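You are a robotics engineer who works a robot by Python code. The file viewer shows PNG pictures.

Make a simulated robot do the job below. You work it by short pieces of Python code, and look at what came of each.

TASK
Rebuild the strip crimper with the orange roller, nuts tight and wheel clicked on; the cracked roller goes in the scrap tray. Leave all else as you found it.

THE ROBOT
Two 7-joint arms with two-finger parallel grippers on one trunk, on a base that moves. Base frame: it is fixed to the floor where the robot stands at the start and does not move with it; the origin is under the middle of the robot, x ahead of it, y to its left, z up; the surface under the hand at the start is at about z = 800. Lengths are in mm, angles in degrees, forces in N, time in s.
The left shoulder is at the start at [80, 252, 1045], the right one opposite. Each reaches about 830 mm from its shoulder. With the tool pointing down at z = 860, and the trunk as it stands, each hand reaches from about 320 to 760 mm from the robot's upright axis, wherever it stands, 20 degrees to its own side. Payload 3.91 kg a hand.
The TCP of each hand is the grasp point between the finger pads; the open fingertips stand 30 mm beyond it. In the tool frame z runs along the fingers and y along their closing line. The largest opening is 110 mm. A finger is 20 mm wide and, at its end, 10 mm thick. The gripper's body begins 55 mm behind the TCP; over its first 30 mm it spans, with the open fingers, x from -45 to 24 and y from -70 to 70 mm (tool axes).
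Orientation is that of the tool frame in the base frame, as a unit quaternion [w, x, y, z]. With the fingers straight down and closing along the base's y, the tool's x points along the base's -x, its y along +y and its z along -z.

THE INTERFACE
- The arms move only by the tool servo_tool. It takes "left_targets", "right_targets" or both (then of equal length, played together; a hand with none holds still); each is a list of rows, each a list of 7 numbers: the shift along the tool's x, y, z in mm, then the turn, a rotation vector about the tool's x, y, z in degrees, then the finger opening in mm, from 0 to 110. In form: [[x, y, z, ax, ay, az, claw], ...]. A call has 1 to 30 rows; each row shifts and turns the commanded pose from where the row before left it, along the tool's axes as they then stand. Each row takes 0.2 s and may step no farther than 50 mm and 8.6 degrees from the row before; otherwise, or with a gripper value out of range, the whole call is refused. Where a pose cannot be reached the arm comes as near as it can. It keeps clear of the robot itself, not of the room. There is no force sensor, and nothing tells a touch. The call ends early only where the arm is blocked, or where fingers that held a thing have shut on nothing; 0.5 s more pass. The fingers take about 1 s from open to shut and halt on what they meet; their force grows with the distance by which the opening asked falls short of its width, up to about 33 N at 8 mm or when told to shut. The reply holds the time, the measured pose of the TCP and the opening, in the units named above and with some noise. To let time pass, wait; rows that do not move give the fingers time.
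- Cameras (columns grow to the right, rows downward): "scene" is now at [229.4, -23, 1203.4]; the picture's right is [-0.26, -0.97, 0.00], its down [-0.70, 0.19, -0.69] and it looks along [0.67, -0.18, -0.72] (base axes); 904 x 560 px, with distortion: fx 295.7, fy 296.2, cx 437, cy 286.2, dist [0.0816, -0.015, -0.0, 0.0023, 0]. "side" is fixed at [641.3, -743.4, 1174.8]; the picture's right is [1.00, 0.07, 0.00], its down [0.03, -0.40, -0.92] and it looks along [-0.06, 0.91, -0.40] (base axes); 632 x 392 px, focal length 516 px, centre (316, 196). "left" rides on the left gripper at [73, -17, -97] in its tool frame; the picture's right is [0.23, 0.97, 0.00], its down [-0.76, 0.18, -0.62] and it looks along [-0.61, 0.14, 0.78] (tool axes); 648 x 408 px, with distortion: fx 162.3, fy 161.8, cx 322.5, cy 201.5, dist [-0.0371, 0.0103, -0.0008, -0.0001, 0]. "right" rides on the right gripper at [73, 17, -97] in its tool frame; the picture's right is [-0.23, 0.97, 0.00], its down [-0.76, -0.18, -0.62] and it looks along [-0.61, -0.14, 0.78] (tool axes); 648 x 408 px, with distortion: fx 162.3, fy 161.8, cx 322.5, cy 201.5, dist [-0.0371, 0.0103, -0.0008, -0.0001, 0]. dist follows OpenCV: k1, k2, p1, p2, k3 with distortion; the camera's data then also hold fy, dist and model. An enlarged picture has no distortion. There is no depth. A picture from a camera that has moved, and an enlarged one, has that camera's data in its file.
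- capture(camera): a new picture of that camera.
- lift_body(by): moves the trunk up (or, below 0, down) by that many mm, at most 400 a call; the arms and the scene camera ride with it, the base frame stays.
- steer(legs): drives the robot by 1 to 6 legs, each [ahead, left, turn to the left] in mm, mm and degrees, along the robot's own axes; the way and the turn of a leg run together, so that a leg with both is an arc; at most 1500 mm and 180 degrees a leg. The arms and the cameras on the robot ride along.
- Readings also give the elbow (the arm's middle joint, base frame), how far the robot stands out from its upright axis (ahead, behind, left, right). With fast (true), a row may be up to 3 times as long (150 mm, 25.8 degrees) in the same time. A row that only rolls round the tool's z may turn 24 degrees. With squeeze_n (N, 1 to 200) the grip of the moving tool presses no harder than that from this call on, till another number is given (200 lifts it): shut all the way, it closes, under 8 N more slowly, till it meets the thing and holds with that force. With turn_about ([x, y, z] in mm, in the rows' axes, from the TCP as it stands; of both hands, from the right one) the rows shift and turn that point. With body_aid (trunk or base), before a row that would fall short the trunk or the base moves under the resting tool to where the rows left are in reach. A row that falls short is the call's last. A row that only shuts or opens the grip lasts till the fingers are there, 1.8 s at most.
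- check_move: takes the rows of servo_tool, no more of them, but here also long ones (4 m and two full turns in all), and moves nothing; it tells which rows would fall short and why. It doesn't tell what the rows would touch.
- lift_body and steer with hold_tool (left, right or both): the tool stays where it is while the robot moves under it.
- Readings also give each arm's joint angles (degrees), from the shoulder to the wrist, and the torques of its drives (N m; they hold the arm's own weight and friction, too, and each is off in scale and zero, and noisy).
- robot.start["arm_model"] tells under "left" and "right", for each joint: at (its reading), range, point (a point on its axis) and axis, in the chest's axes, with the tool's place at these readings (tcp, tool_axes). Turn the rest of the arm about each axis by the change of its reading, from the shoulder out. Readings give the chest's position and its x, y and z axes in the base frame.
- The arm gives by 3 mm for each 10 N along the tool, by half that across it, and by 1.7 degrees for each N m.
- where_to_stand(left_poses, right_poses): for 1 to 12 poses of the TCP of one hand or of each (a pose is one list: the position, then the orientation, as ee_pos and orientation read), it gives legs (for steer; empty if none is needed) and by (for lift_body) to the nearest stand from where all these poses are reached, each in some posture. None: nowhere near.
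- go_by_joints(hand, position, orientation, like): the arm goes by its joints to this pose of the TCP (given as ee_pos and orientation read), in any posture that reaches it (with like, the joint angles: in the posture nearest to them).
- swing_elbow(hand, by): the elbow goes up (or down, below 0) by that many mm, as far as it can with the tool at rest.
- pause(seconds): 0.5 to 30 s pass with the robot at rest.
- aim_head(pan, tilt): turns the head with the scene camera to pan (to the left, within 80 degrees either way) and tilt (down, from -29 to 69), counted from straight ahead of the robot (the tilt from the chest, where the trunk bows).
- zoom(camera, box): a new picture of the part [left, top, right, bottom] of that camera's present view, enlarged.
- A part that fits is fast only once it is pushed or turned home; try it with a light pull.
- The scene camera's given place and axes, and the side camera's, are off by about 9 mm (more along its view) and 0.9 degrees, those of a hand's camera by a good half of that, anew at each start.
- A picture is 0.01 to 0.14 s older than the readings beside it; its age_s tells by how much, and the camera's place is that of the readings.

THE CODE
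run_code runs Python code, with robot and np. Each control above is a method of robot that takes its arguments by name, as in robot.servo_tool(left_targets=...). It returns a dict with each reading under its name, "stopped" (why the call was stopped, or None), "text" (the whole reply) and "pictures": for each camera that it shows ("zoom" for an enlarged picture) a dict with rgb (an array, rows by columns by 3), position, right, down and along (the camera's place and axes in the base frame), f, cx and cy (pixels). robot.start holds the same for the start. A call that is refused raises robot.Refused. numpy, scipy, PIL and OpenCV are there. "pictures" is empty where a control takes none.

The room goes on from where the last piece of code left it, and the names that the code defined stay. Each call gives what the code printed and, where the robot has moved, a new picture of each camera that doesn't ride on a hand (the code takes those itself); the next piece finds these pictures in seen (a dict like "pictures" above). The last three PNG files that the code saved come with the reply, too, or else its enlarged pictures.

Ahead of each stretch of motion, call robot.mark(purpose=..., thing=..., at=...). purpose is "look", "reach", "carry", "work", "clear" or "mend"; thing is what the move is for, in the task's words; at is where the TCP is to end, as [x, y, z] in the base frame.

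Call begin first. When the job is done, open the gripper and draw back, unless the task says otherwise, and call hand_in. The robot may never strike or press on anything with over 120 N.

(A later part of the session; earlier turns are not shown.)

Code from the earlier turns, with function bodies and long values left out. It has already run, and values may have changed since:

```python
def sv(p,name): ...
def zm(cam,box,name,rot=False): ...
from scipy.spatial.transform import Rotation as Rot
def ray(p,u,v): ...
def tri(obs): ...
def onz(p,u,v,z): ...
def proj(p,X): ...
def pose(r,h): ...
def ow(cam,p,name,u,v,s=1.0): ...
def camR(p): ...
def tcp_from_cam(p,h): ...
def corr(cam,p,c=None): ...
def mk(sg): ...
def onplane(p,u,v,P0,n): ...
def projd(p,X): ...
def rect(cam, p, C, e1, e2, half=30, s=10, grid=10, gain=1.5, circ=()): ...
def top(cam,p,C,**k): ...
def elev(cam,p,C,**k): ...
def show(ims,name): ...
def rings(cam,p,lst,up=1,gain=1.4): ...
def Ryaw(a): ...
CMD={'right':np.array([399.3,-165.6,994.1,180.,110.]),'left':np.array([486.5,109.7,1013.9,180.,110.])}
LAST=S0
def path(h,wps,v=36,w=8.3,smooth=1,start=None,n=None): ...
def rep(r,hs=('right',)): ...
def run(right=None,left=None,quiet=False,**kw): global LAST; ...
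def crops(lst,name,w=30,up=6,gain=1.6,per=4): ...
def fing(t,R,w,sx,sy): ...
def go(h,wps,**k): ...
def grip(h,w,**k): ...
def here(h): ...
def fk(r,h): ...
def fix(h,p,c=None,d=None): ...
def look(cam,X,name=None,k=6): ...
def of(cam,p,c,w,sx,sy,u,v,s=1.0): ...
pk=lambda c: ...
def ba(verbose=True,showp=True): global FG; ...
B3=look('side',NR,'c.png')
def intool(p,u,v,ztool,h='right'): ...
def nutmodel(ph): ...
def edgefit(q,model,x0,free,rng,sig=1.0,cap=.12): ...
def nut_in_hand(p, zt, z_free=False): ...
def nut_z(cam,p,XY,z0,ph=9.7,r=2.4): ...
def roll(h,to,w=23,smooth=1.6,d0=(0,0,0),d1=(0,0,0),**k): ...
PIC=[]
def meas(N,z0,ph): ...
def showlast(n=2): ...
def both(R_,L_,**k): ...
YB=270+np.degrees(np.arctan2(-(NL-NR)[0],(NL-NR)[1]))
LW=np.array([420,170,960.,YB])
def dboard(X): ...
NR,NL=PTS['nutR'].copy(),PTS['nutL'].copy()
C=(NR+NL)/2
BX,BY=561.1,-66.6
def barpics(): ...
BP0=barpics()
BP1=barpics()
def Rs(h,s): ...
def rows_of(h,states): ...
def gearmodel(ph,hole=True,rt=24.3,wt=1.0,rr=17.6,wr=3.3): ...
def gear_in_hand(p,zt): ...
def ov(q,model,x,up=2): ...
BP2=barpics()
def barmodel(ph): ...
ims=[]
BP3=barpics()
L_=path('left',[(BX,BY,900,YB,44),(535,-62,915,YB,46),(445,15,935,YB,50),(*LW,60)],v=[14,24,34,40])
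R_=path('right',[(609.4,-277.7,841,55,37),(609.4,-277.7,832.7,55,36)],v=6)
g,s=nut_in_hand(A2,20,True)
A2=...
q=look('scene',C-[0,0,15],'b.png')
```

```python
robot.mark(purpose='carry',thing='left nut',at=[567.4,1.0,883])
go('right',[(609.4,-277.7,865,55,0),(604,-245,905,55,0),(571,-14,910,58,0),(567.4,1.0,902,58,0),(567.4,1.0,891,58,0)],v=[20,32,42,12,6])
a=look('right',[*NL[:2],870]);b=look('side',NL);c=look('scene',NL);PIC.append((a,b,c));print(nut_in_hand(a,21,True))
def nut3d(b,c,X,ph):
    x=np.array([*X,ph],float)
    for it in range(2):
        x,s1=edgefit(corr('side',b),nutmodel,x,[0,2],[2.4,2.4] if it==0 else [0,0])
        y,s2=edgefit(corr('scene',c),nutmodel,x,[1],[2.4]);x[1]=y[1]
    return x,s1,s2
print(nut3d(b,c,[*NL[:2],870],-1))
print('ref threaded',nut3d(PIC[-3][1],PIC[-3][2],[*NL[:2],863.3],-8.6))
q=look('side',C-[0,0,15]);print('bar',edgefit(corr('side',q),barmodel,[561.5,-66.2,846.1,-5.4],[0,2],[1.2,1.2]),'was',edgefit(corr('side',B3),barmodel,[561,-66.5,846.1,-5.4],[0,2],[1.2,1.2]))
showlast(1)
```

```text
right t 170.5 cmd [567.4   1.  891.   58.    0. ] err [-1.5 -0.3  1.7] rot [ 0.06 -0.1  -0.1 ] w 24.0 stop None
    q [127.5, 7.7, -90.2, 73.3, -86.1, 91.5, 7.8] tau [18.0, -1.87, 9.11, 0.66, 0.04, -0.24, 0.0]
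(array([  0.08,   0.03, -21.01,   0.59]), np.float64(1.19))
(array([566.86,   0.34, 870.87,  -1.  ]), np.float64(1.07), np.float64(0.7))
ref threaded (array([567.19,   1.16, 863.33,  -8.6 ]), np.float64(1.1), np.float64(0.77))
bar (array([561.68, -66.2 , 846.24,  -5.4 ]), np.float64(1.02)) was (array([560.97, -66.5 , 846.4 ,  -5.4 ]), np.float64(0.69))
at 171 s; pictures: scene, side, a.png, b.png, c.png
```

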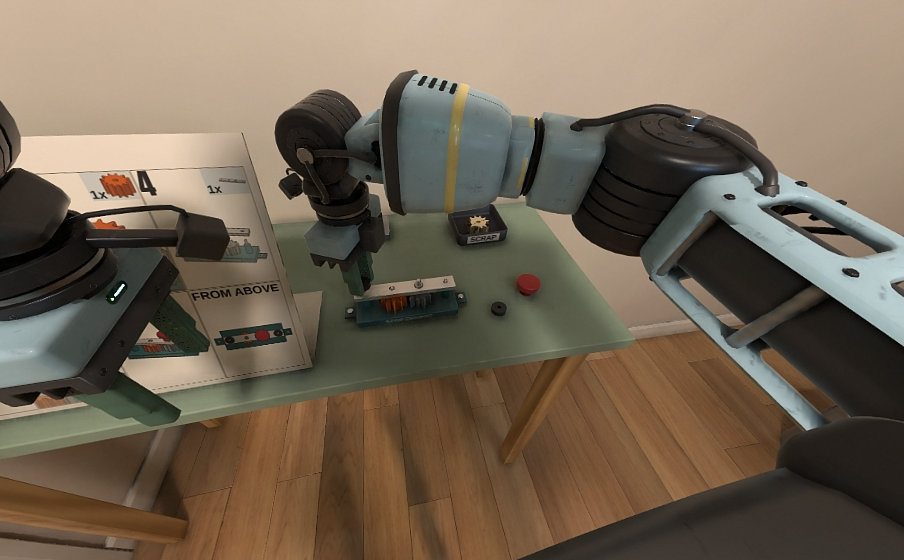

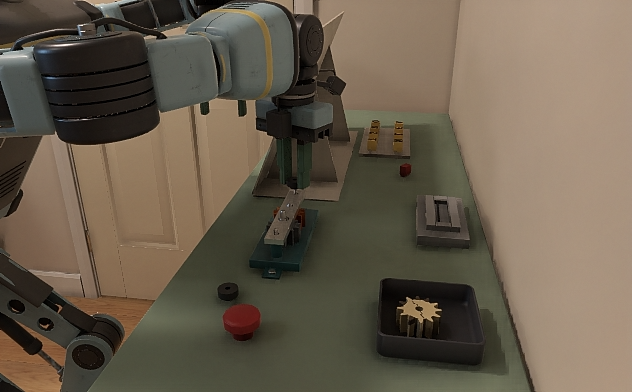

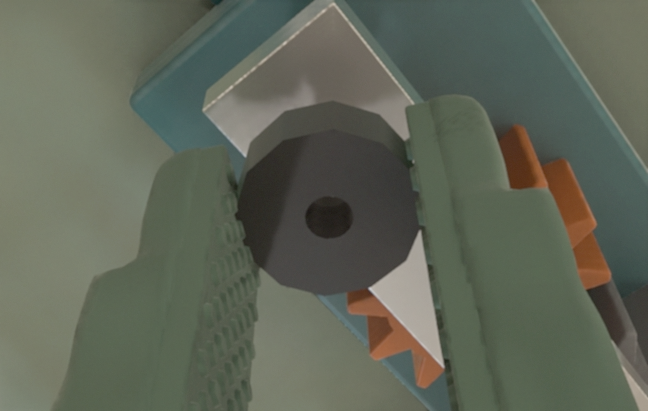

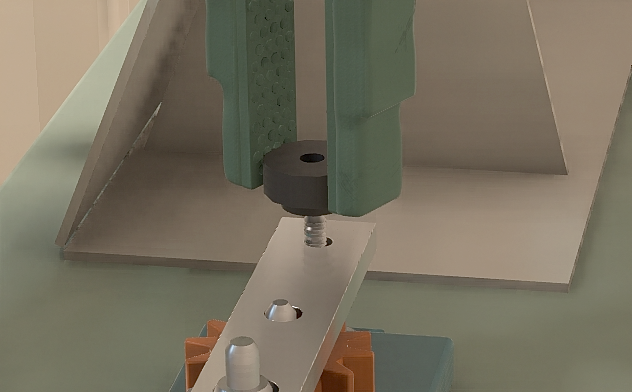

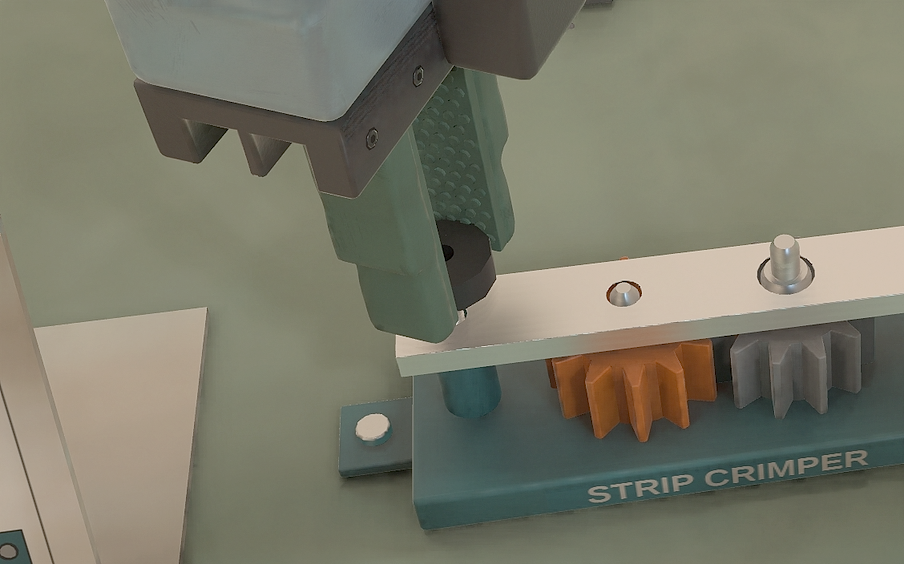

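```python
go('right',[(567.55,1.4,889,58,0),(567.55,1.4,882,58,0)],v=[2,3])
m=meas(NL,865,-1);print(nut3d(PIC[-1][1],PIC[-1][2],[*NL[:2],m[0]],-1))
if m[0]<864.6:
    robot.mark(purpose='work',thing='left nut',at=[567.4,1.1,879])
    roll('right',-97,w=14,d0=(-.15,-.3,0));m=meas(NL,863,23)
showlast()
```

```text
right t 171.8 cmd [567.55   1.4  882.    58.     0.  ] err [0.45 0.3  3.9 ] rot [ 0.06 -0.1  -0.1 ] w 23.9 stop None
    q [126.8, 7.6, -90.5, 73.1, -86.5, 90.9, 7.6] tau [16.32, -0.66, 7.12, -0.76, -0.68, 0.03, -0.09]
  z side 863.56 (1.03) scene 863.48 (0.63) in hand [  0.26  -0.01 -21.1   -9.24] 1.08 w 23.9 err [0.45 0.3  3.9 ] tau7 -0.09
(array([567.16,   1.26, 863.45,  -1.  ]), np.float64(1.04), np.float64(0.68))
right t 174.9 cmd [567.4   1.1 882.  -97.    0. ] err [0.5 0.4 3.4] rot [ 0.15 -0.17 -0.13] w 23.4 stop None
    q [130.2, 7.6, -95.4, 73.4, -82.2, 87.4, 162.4] tau [17.46, -1.21, 7.5, -0.8, 0.09, -0.08, -0.01]
  z side 863.16 (1.31) scene 862.99 (0.31) in hand [ -0.28   0.07 -21.44  10.59] 1.08 w 23.4 err [0.5 0.4 3.4] tau7 -0.01
at 175 s; pictures: scene, side, a.png, b.png, c.png
```

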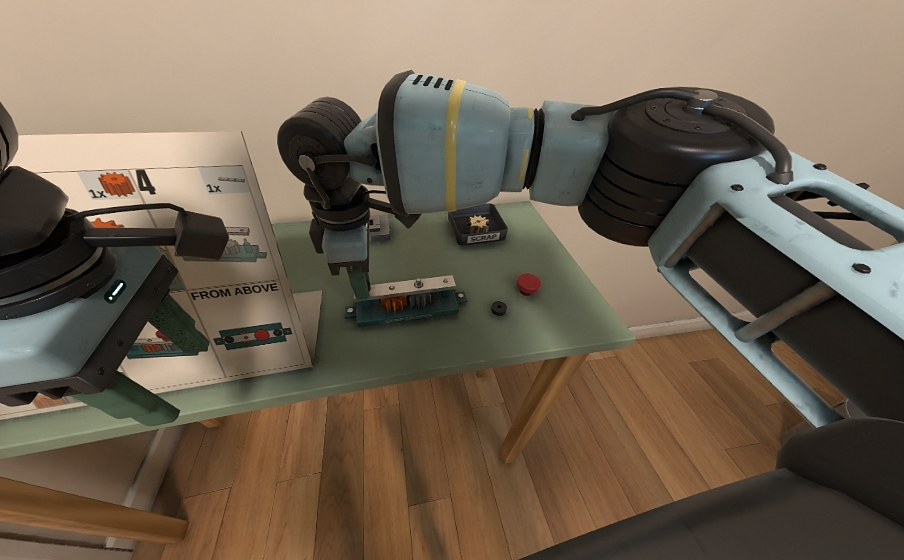

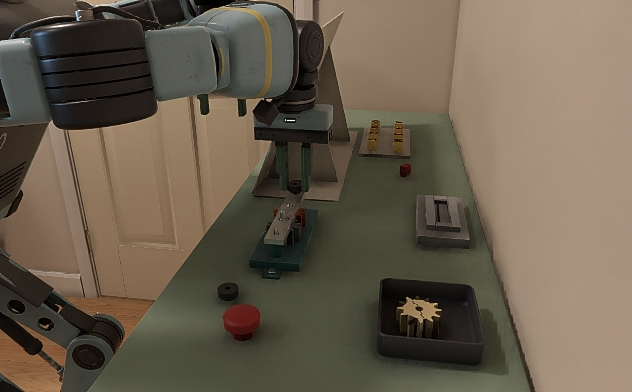

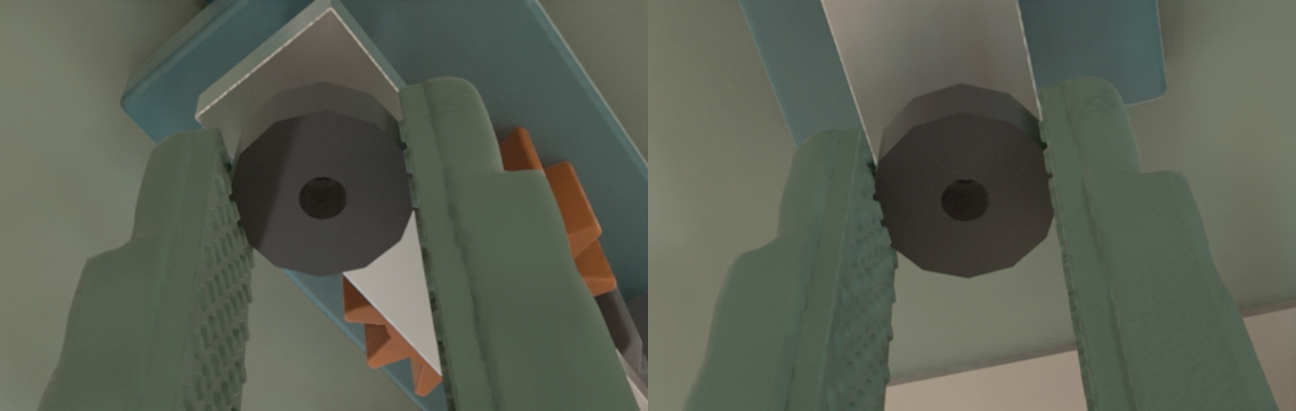

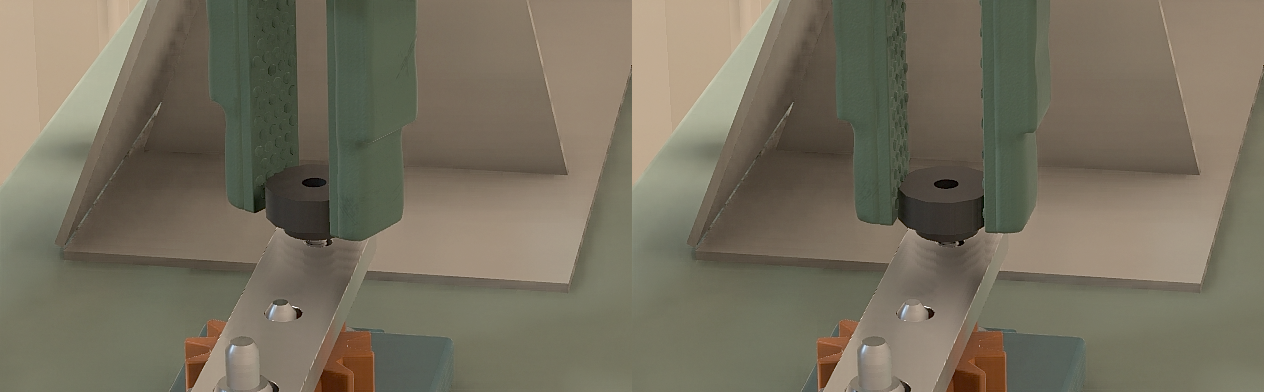

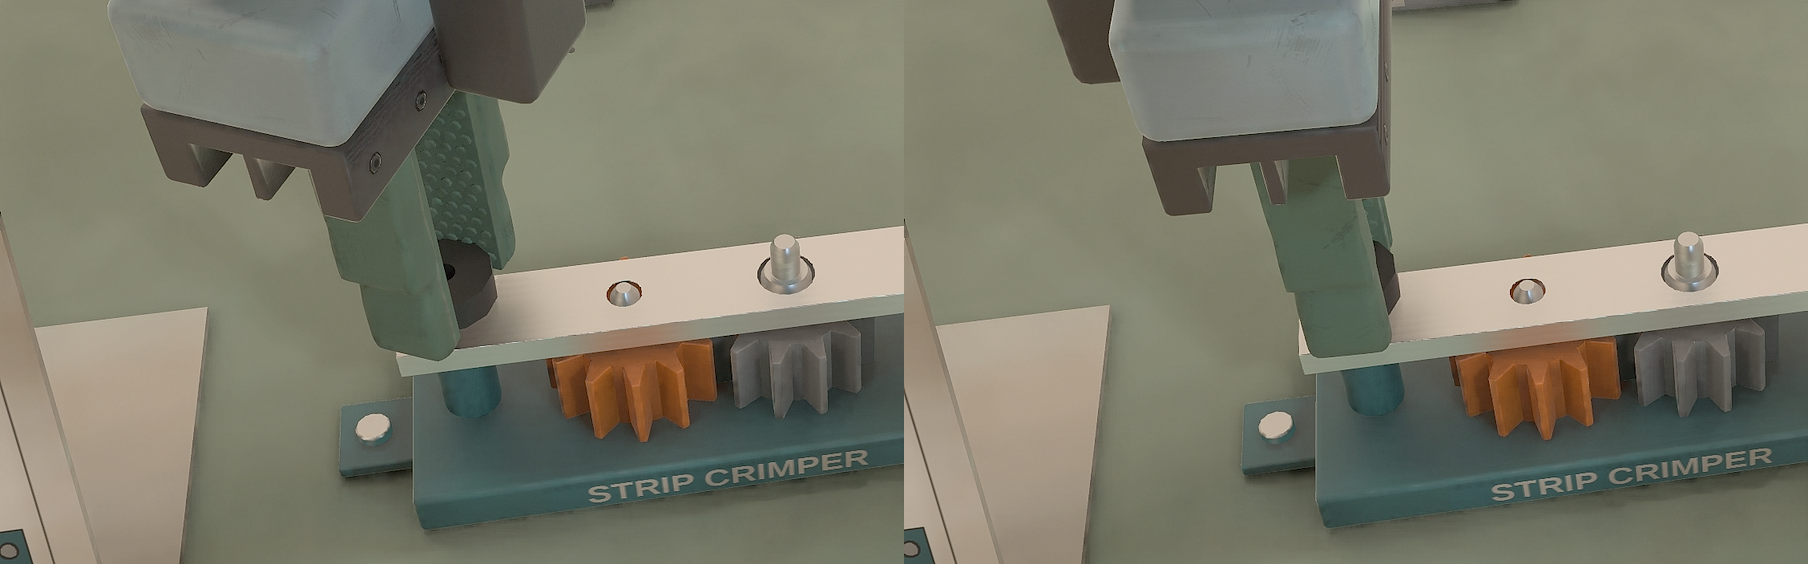

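```python
z=863.16;ph=-86.4
for i in range(9):
    grip('right',34,quiet=True)
    roll('right',60,d0=(0,0,z+19.2-CMD['right'][2]),quiet=True)
    grip('right',0,quiet=True)
    p=(ph-60+15)%30-15;end=float(np.clip(-90-p,-100,-82))
    roll('right',end,d0=(0,0,-.4),quiet=True)
    m=meas(NL,z-.42,0);d=m[0]-z;z=m[0];ph=end+m[2][3];print(i,'sink %.2f left %.2f flats %.1f'%(d,z-859.52,ph))
    if abs(d+.42)>.15 or z-859.52<.45: break
print(CMD['right']);showlast()
```

```text
z side 862.75 (1.39) scene 862.62 (0.30) in hand [  0.44  -0.   -20.27  -2.08] 1.16 w 24.8 err [0.1  0.5  1.54] tau7 -0.03
0 sink -0.41 left 3.23 flats -95.7
  z side 862.33 (1.40) scene 862.49 (0.33) in hand [  0.7    0.04 -20.15  -6.37] 1.0 w 23.2 err [-0.6   0.8   2.25] tau7 -0.04
1 sink -0.41 left 2.81 flats -90.7
  z side 861.95 (1.46) scene 861.58 (0.29) in hand [  0.31   0.01 -20.44  -0.42] 1.06 w 23.9 err [0.1  0.8  1.67] tau7 0.02
2 sink -0.38 left 2.43 flats -89.7
  z side 861.51 (1.52) scene 861.22 (0.30) in hand [  0.35   0.03 -19.87  -0.05] 1.08 w 24.7 err [-0.4  -0.3   0.95] tau7 -0.09
3 sink -0.44 left 1.99 flats -90.3
  z side 861.10 (1.46) scene 860.75 (0.31) in hand [  0.27   0.01 -20.54  -2.53] 0.99 w 23.8 err [-1.2  -0.9   0.29] tau7 -0.08
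4 sink -0.41 left 1.58 flats -92.2
  z side 860.68 (1.48) scene 860.39 (0.32) in hand [  0.64  -0.03 -21.17  -0.17] 0.96 w 24.0 err [-1.2  0.6  1.5] tau7 -0.08
5 sink -0.41 left 1.16 flats -88.0
  z side 860.27 (1.48) scene 859.79 (0.30) in hand [  0.55   0.14 -20.2    1.55] 0.99 w 24.9 err [0.   1.1  0.82] tau7 -0.06
6 sink -0.42 left 0.75 flats -90.5
  z side 859.83 (1.48) scene 859.88 (0.31) in hand [  0.55  -0.06 -20.38  -2.15] 0.99 w 23.5 err [-0.3   0.2   0.23] tau7 -0.04
7 sink -0.43 left 0.31 flats -91.7
[567.4    1.1  879.07 -89.5    0.  ]
at 220 s; pictures: scene, side, a.png, b.png, c.png
```

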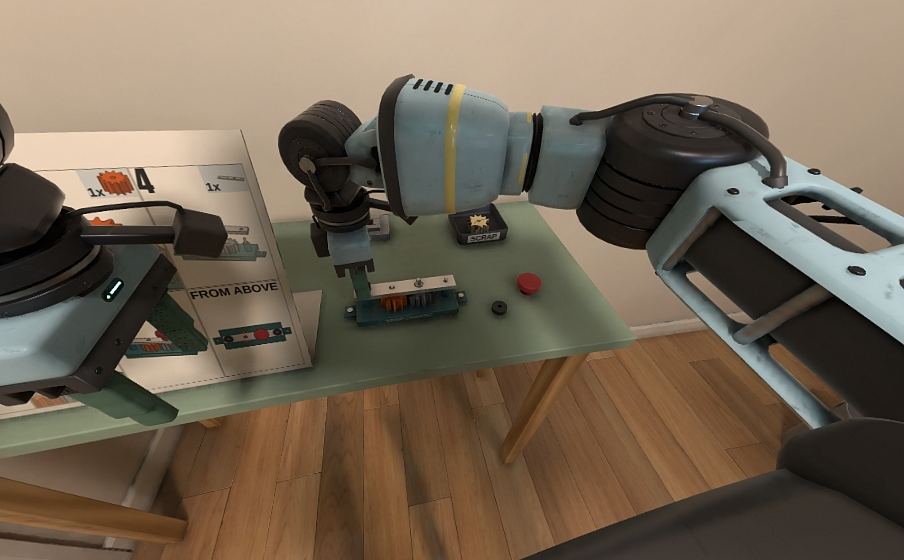

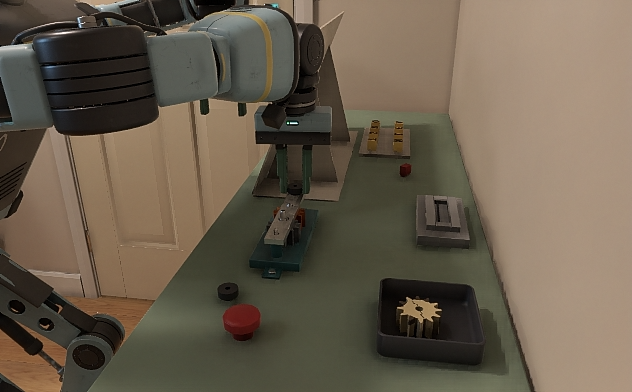

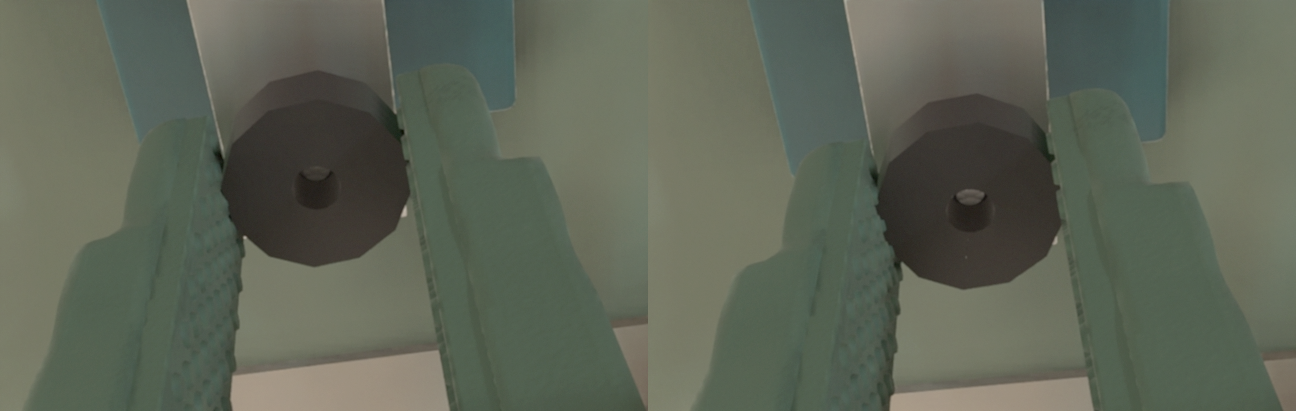

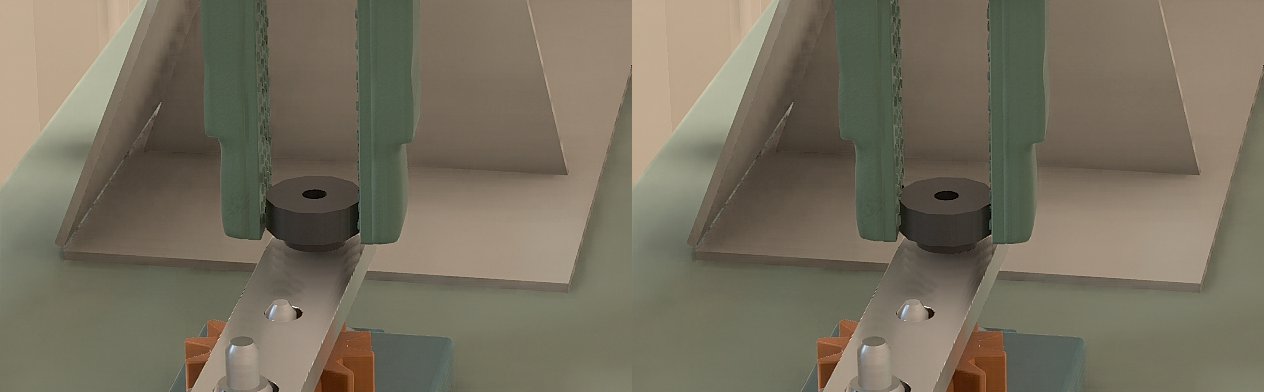

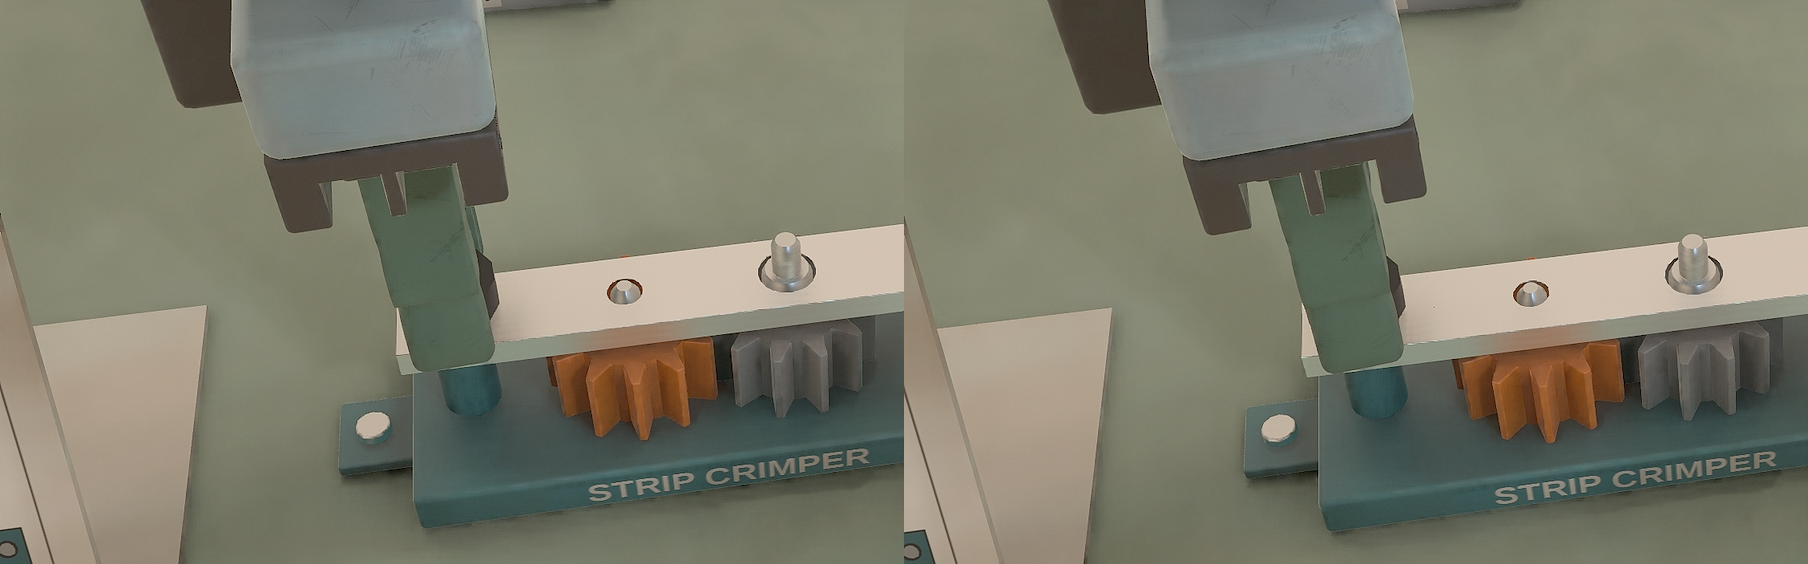

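```python
grip('right',34,quiet=True)
roll('right',58.3,d0=(0,0,878.2-CMD['right'][2]),quiet=True)
grip('right',0,quiet=True);m=meas(NL,z,-2)
def yawnow():
    R=pose(LAST,'right')[1];return CMD['right'][3]+np.degrees(Rot.from_matrix(R@Ryaw(CMD['right'][3]).T).as_rotvec())[2]
roll('right',-48,w=16,smooth=2,quiet=True);m=meas(NL,859.5,12);print('hand',yawnow(),'flats',yawnow()+m[2][3])
roll('right',-60,w=6,smooth=.1,quiet=True);m=meas(NL,859.5,5);print('hand',yawnow(),'flats',yawnow()+m[2][3])
showlast()
```

```text
z side 859.84 (1.08) scene 859.77 (0.59) in hand [  0.71  -0.02 -19.17  -0.2 ] 1.03 w 24.0 err [-0.4  0.9  0.4] tau7 -0.06
  z side 859.56 (1.14) scene 859.59 (0.61) in hand [ -0.21   0.04 -19.45   5.62] 0.95 w 23.4 err [-0.5  0.2  1.7] tau7 0.11
hand -47.796956015604515 flats -42.17677023718947
  z side 859.57 (1.18) scene 859.44 (0.44) in hand [ -0.29   0.02 -19.38   6.26] 0.91 w 22.8 err [-0.5  0.1  1.8] tau7 0.23
hand -59.58923495578225 flats -53.327111688281796
at 227 s; pictures: scene, side, a.png, b.png, c.png
```

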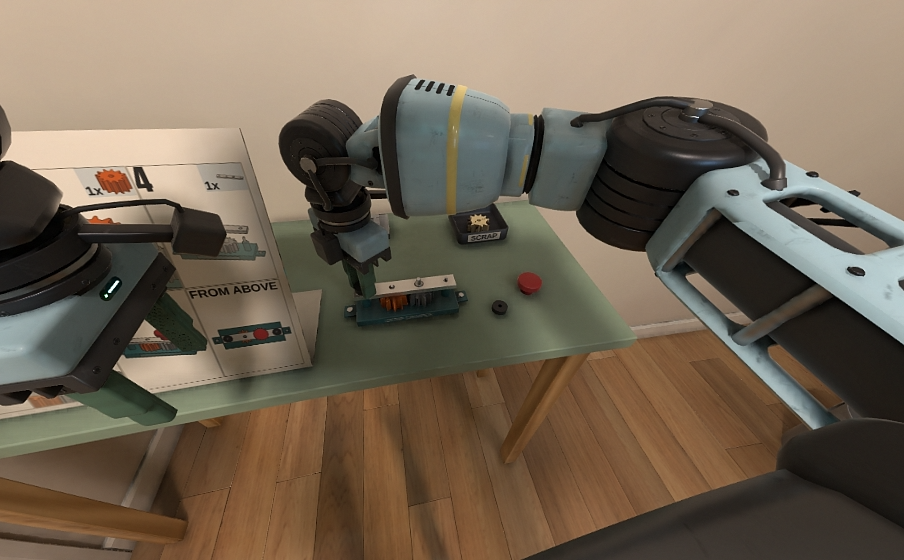

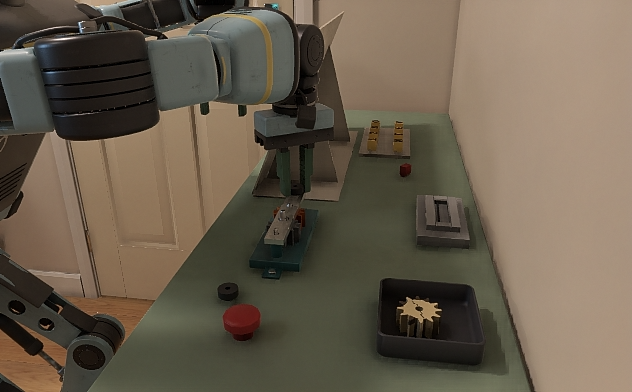

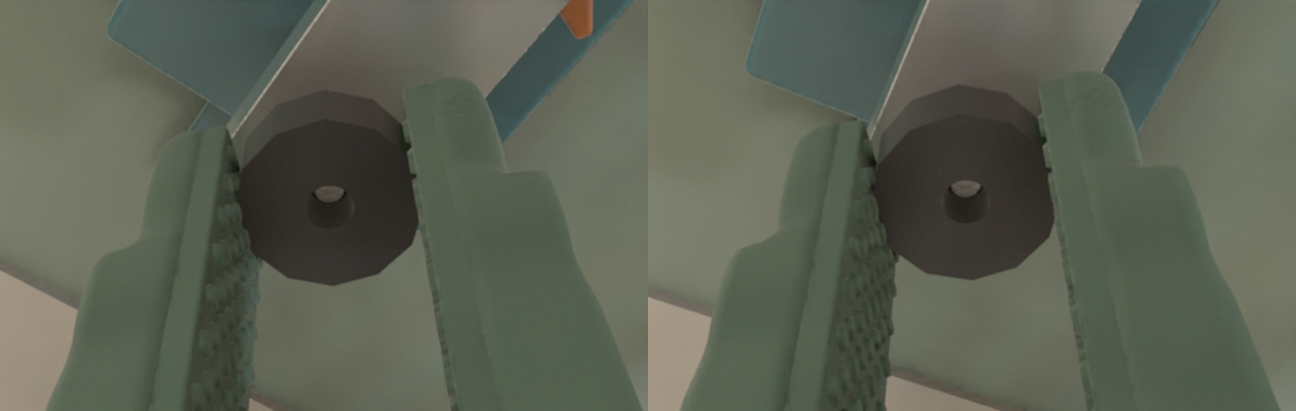

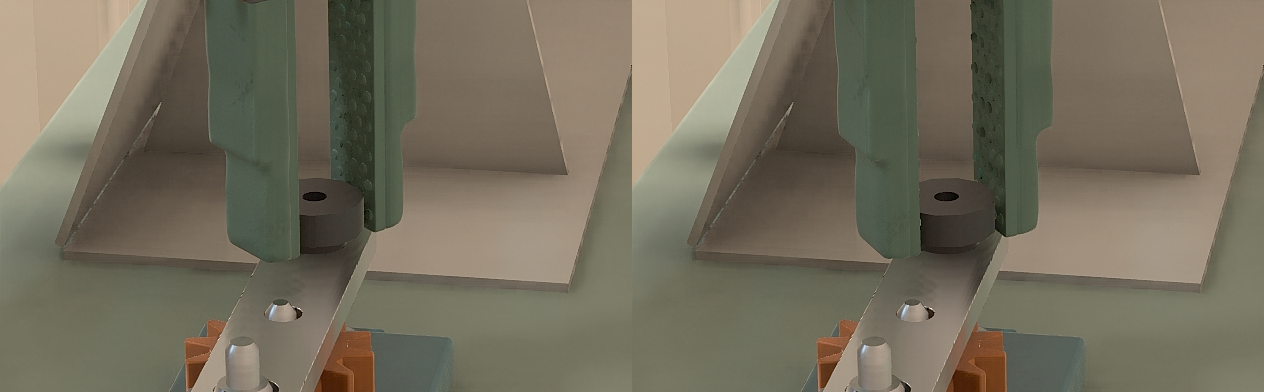

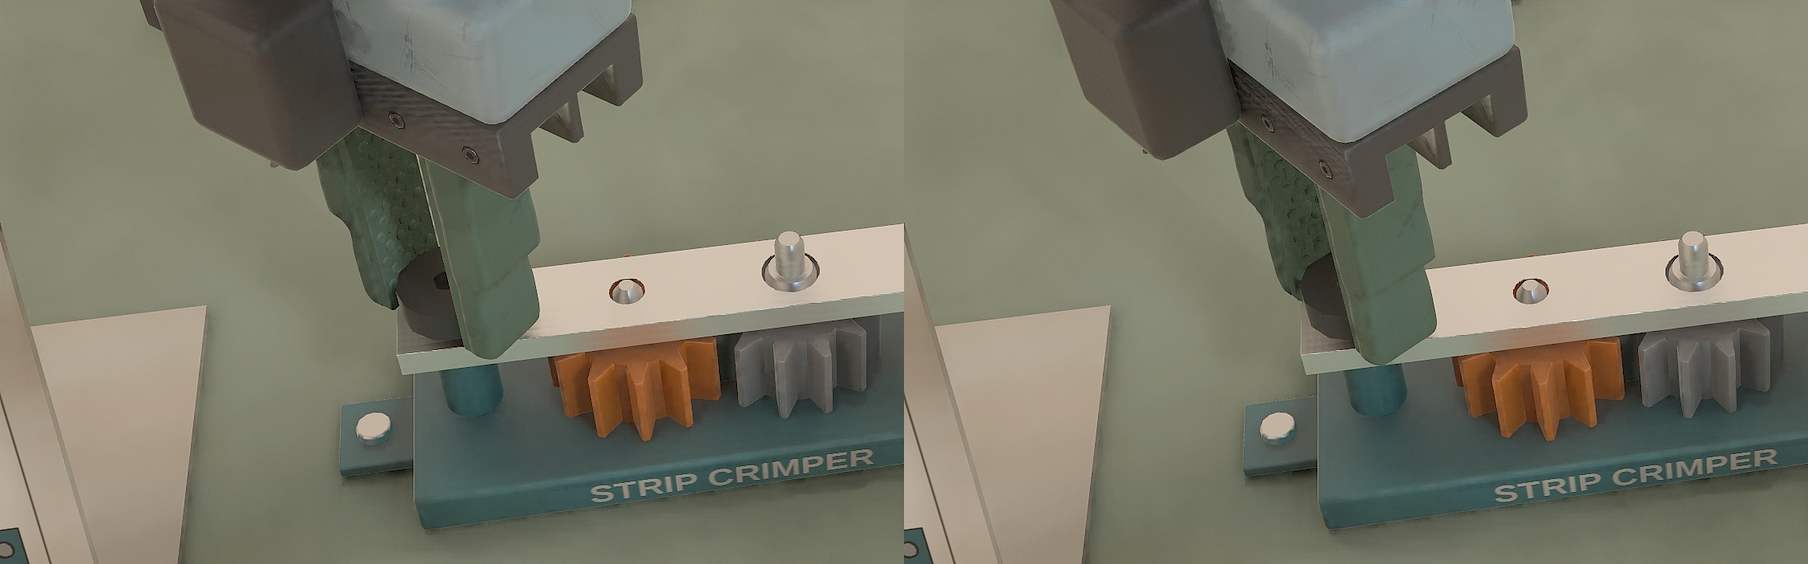

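```python
f0=-53.3
for a in(-71,-82,-93):
    roll('right',a,w=6,smooth=.1,quiet=True);m=meas(NL,859.5,a+7);f=yawnow()+m[2][3];f=f0-5+((f-f0+5+15)%30-15);print('hand',yawnow(),'flats',f,'moved',f-f0)
    if f0-f<6 or LAST['right_joint torques'][6]>.5: break
    f0=f
showlast()
```

```text
z side 859.56 (1.34) scene 859.28 (0.28) in hand [ -0.41   0.14 -19.33  11.06] 0.9 w 22.8 err [-0.5  0.   1.7] tau7 0.29
hand -70.20937377457363 flats -59.153986027143965 moved -5.853986027143968
at 228 s; pictures: scene, side, a.png, b.png, c.png
```

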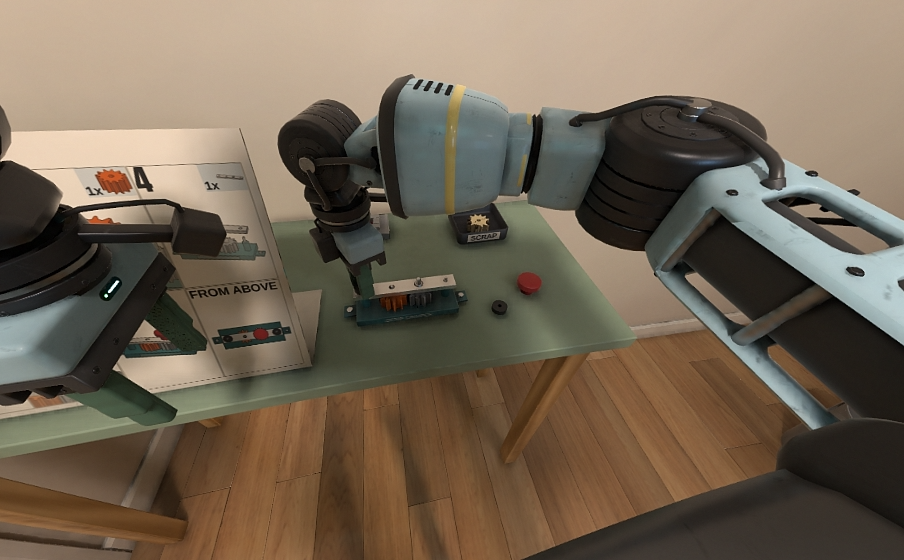

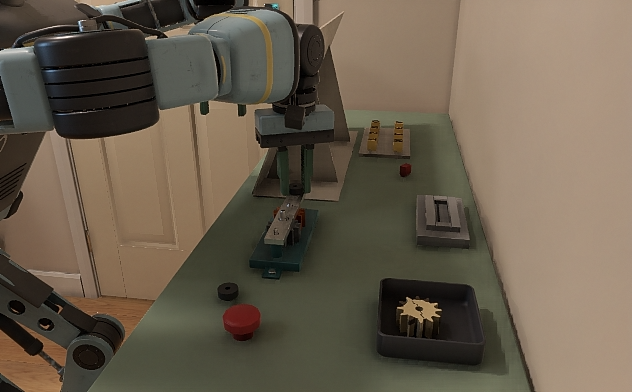

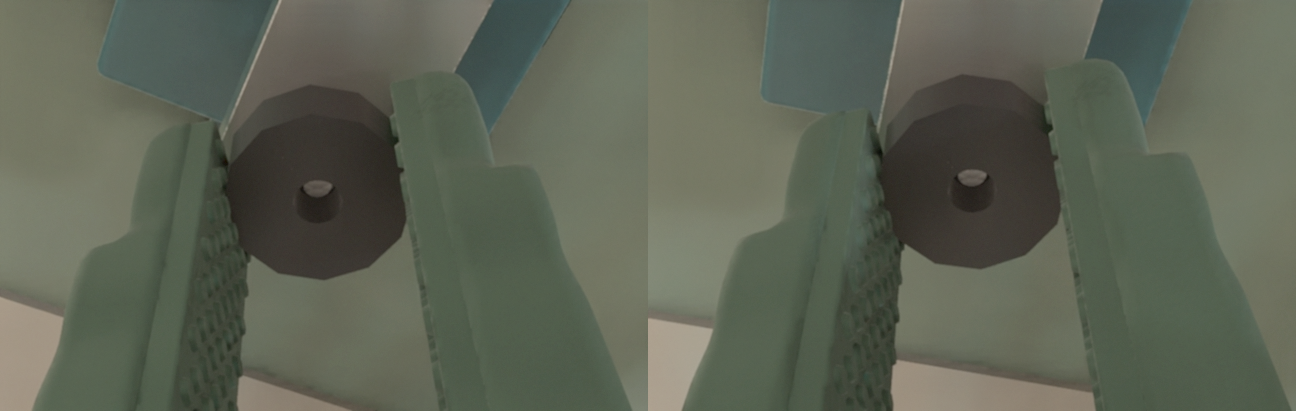

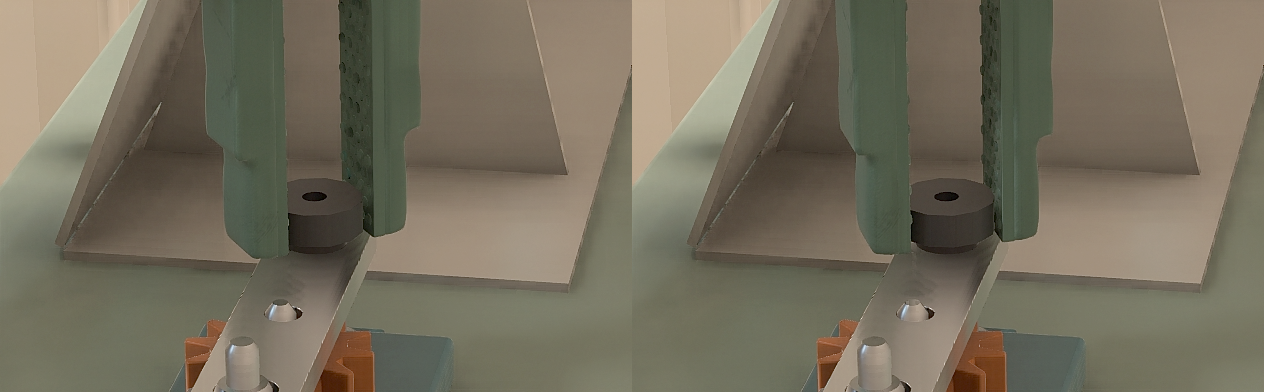

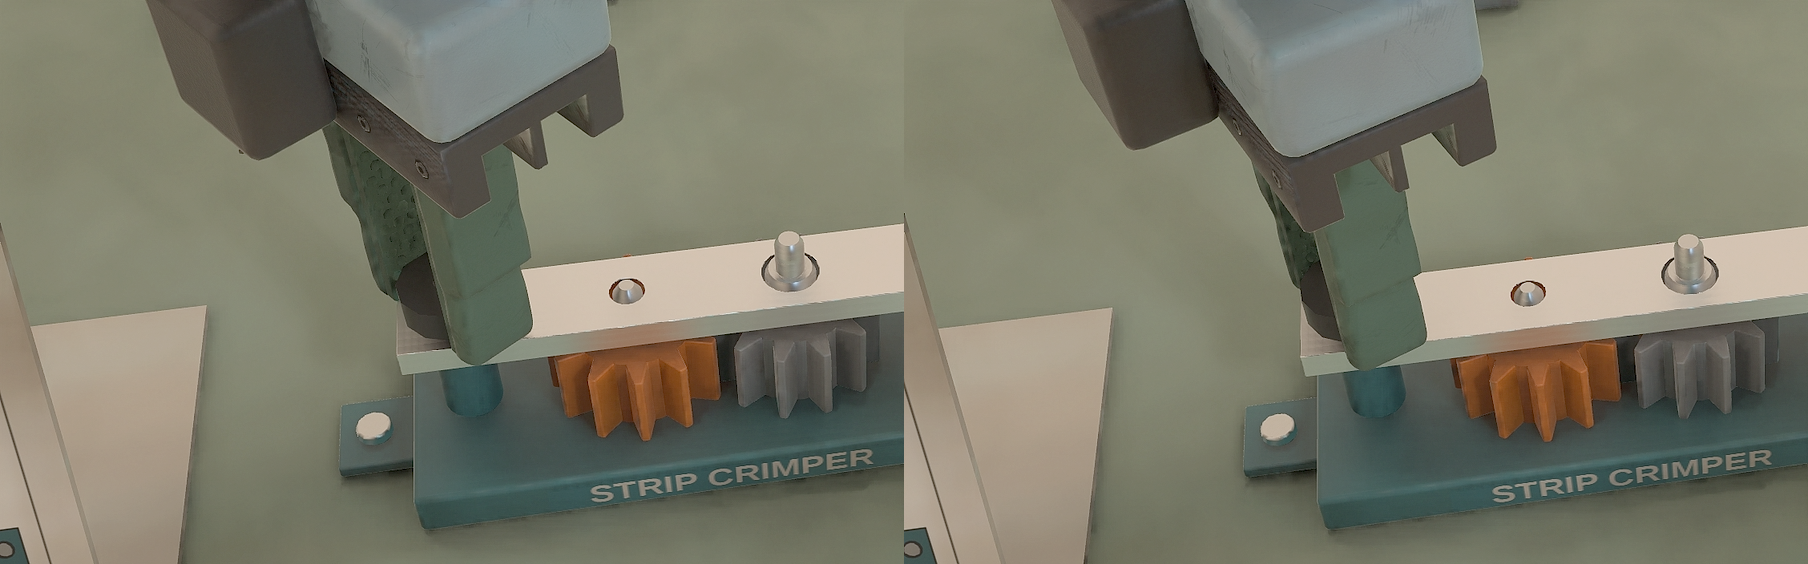

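```python
roll('right',-85,w=7,smooth=.1,quiet=True);m=meas(NL,859.5,0);f=yawnow()+m[2][3];print('hand',yawnow(),'flats',-64+((f+64+15)%30-15))
q=look('side',[505,-215,813.5]);q2=look('scene',[505,-215,813.5]);print(nut3d(q,q2,[504.7,-215,813.5],19))
showlast(1)
```

```text
z side 859.56 (1.47) scene 859.93 (0.25) in hand [ -0.44   0.11 -19.17  12.08] 0.96 w 23.2 err [-0.6 -0.2  1.7] tau7 0.41
hand -84.16186111133393 flats -72.08527813425754
(array([ 505.04, -215.75,  812.64,   19.  ]), np.float64(1.6), np.float64(1.62))
at 229 s; pictures: scene, side, a.png, b.png, c.png
```

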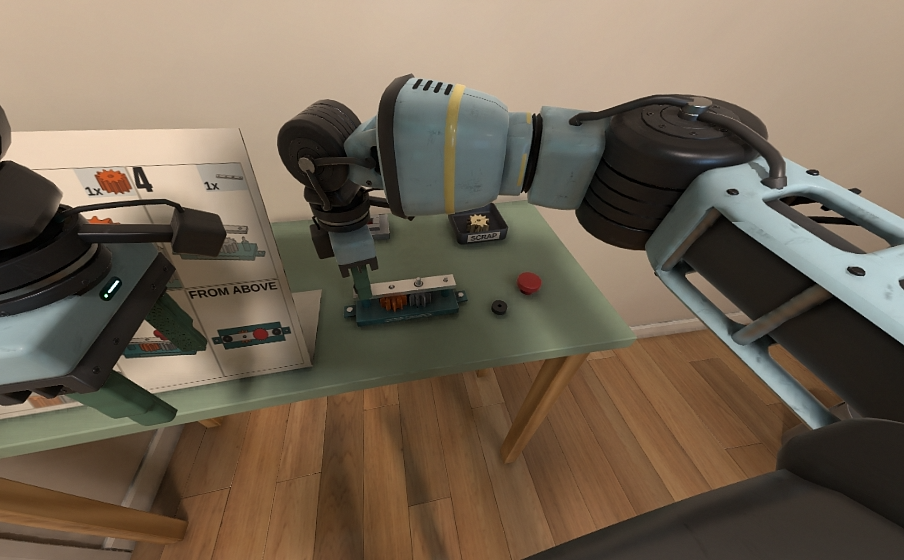

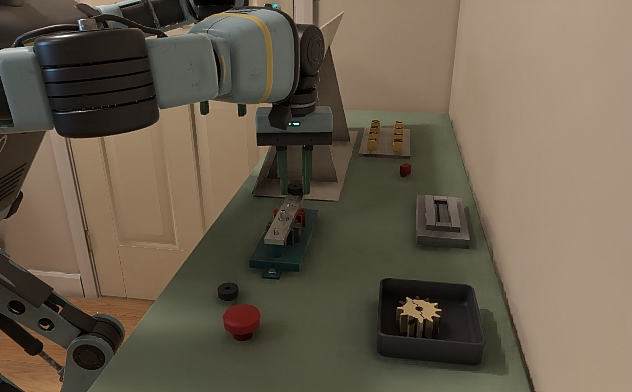

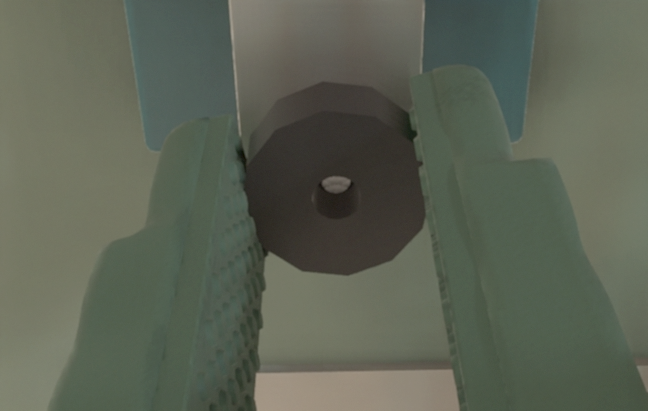

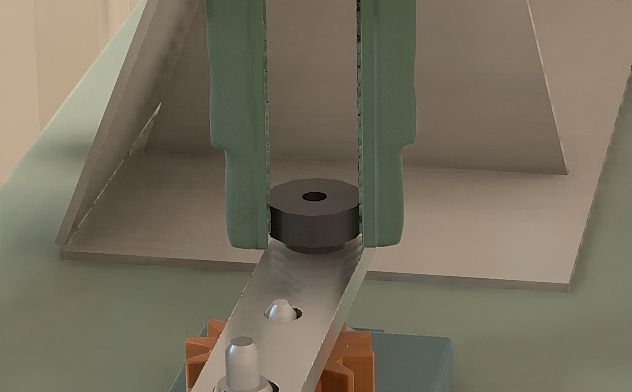

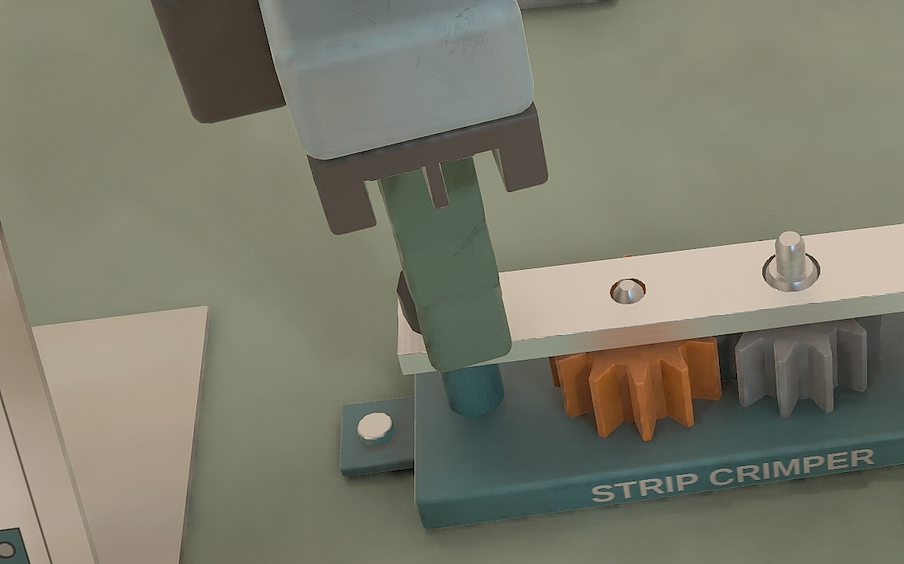

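```python
robot.mark(purpose='clear',thing='left nut',at=[567.4,1.1,905])
grip('right',36,quiet=True)
robot.mark(purpose='reach',thing='right nut',at=[505,-215.6,832.7])
go('right',[(567.4,1.1,900,-75,37),(560,-25,910,-55,38),(510,-198,900,45,38),(505,-215.6,872,72,38),(505,-215.6,847,79,38)],v=[14,25,32,22,12])
A2=look('right',[505,-215.6,813],'a.png');g,s=nut_in_hand(A2,35,True);print(g,s)
d=Rot.from_rotvec([0,0,np.radians(79)]).apply([g[0],g[1],0]);print('offset',d)
q=look('scene',C-[0,0,15],'b.png');q2=look('side',NL,'c.png');print(edgefit(corr('scene',q),nutmodel,[*NL,18],[2,3],[.8,15]),nut_z('side',q2,NL,859.5,18))
```

```text
right t 234.3 cmd [ 505.  -215.6  847.    79.    38. ] err [-0.2 -0.2  1.8] rot [ 0.07 -0.09 -0.2 ] w 36.6 stop None
    q [122.7, 46.3, -90.4, 107.7, -90.6, 89.3, -17.4] tau [15.27, -3.17, 8.99, 0.14, -0.14, -0.27, -0.1]
[  0.56   0.38 -35.58   2.07] 1.26
offset [-0.27  0.62  0.  ]
(array([567.3 ,   1.04, 859.53,  16.14]), np.float64(1.48)) (array([567.3 ,   1.04, 859.56,  18.  ]), np.float64(1.48))
at 234 s; pictures: scene, side, a.png, b.png, c.png
```

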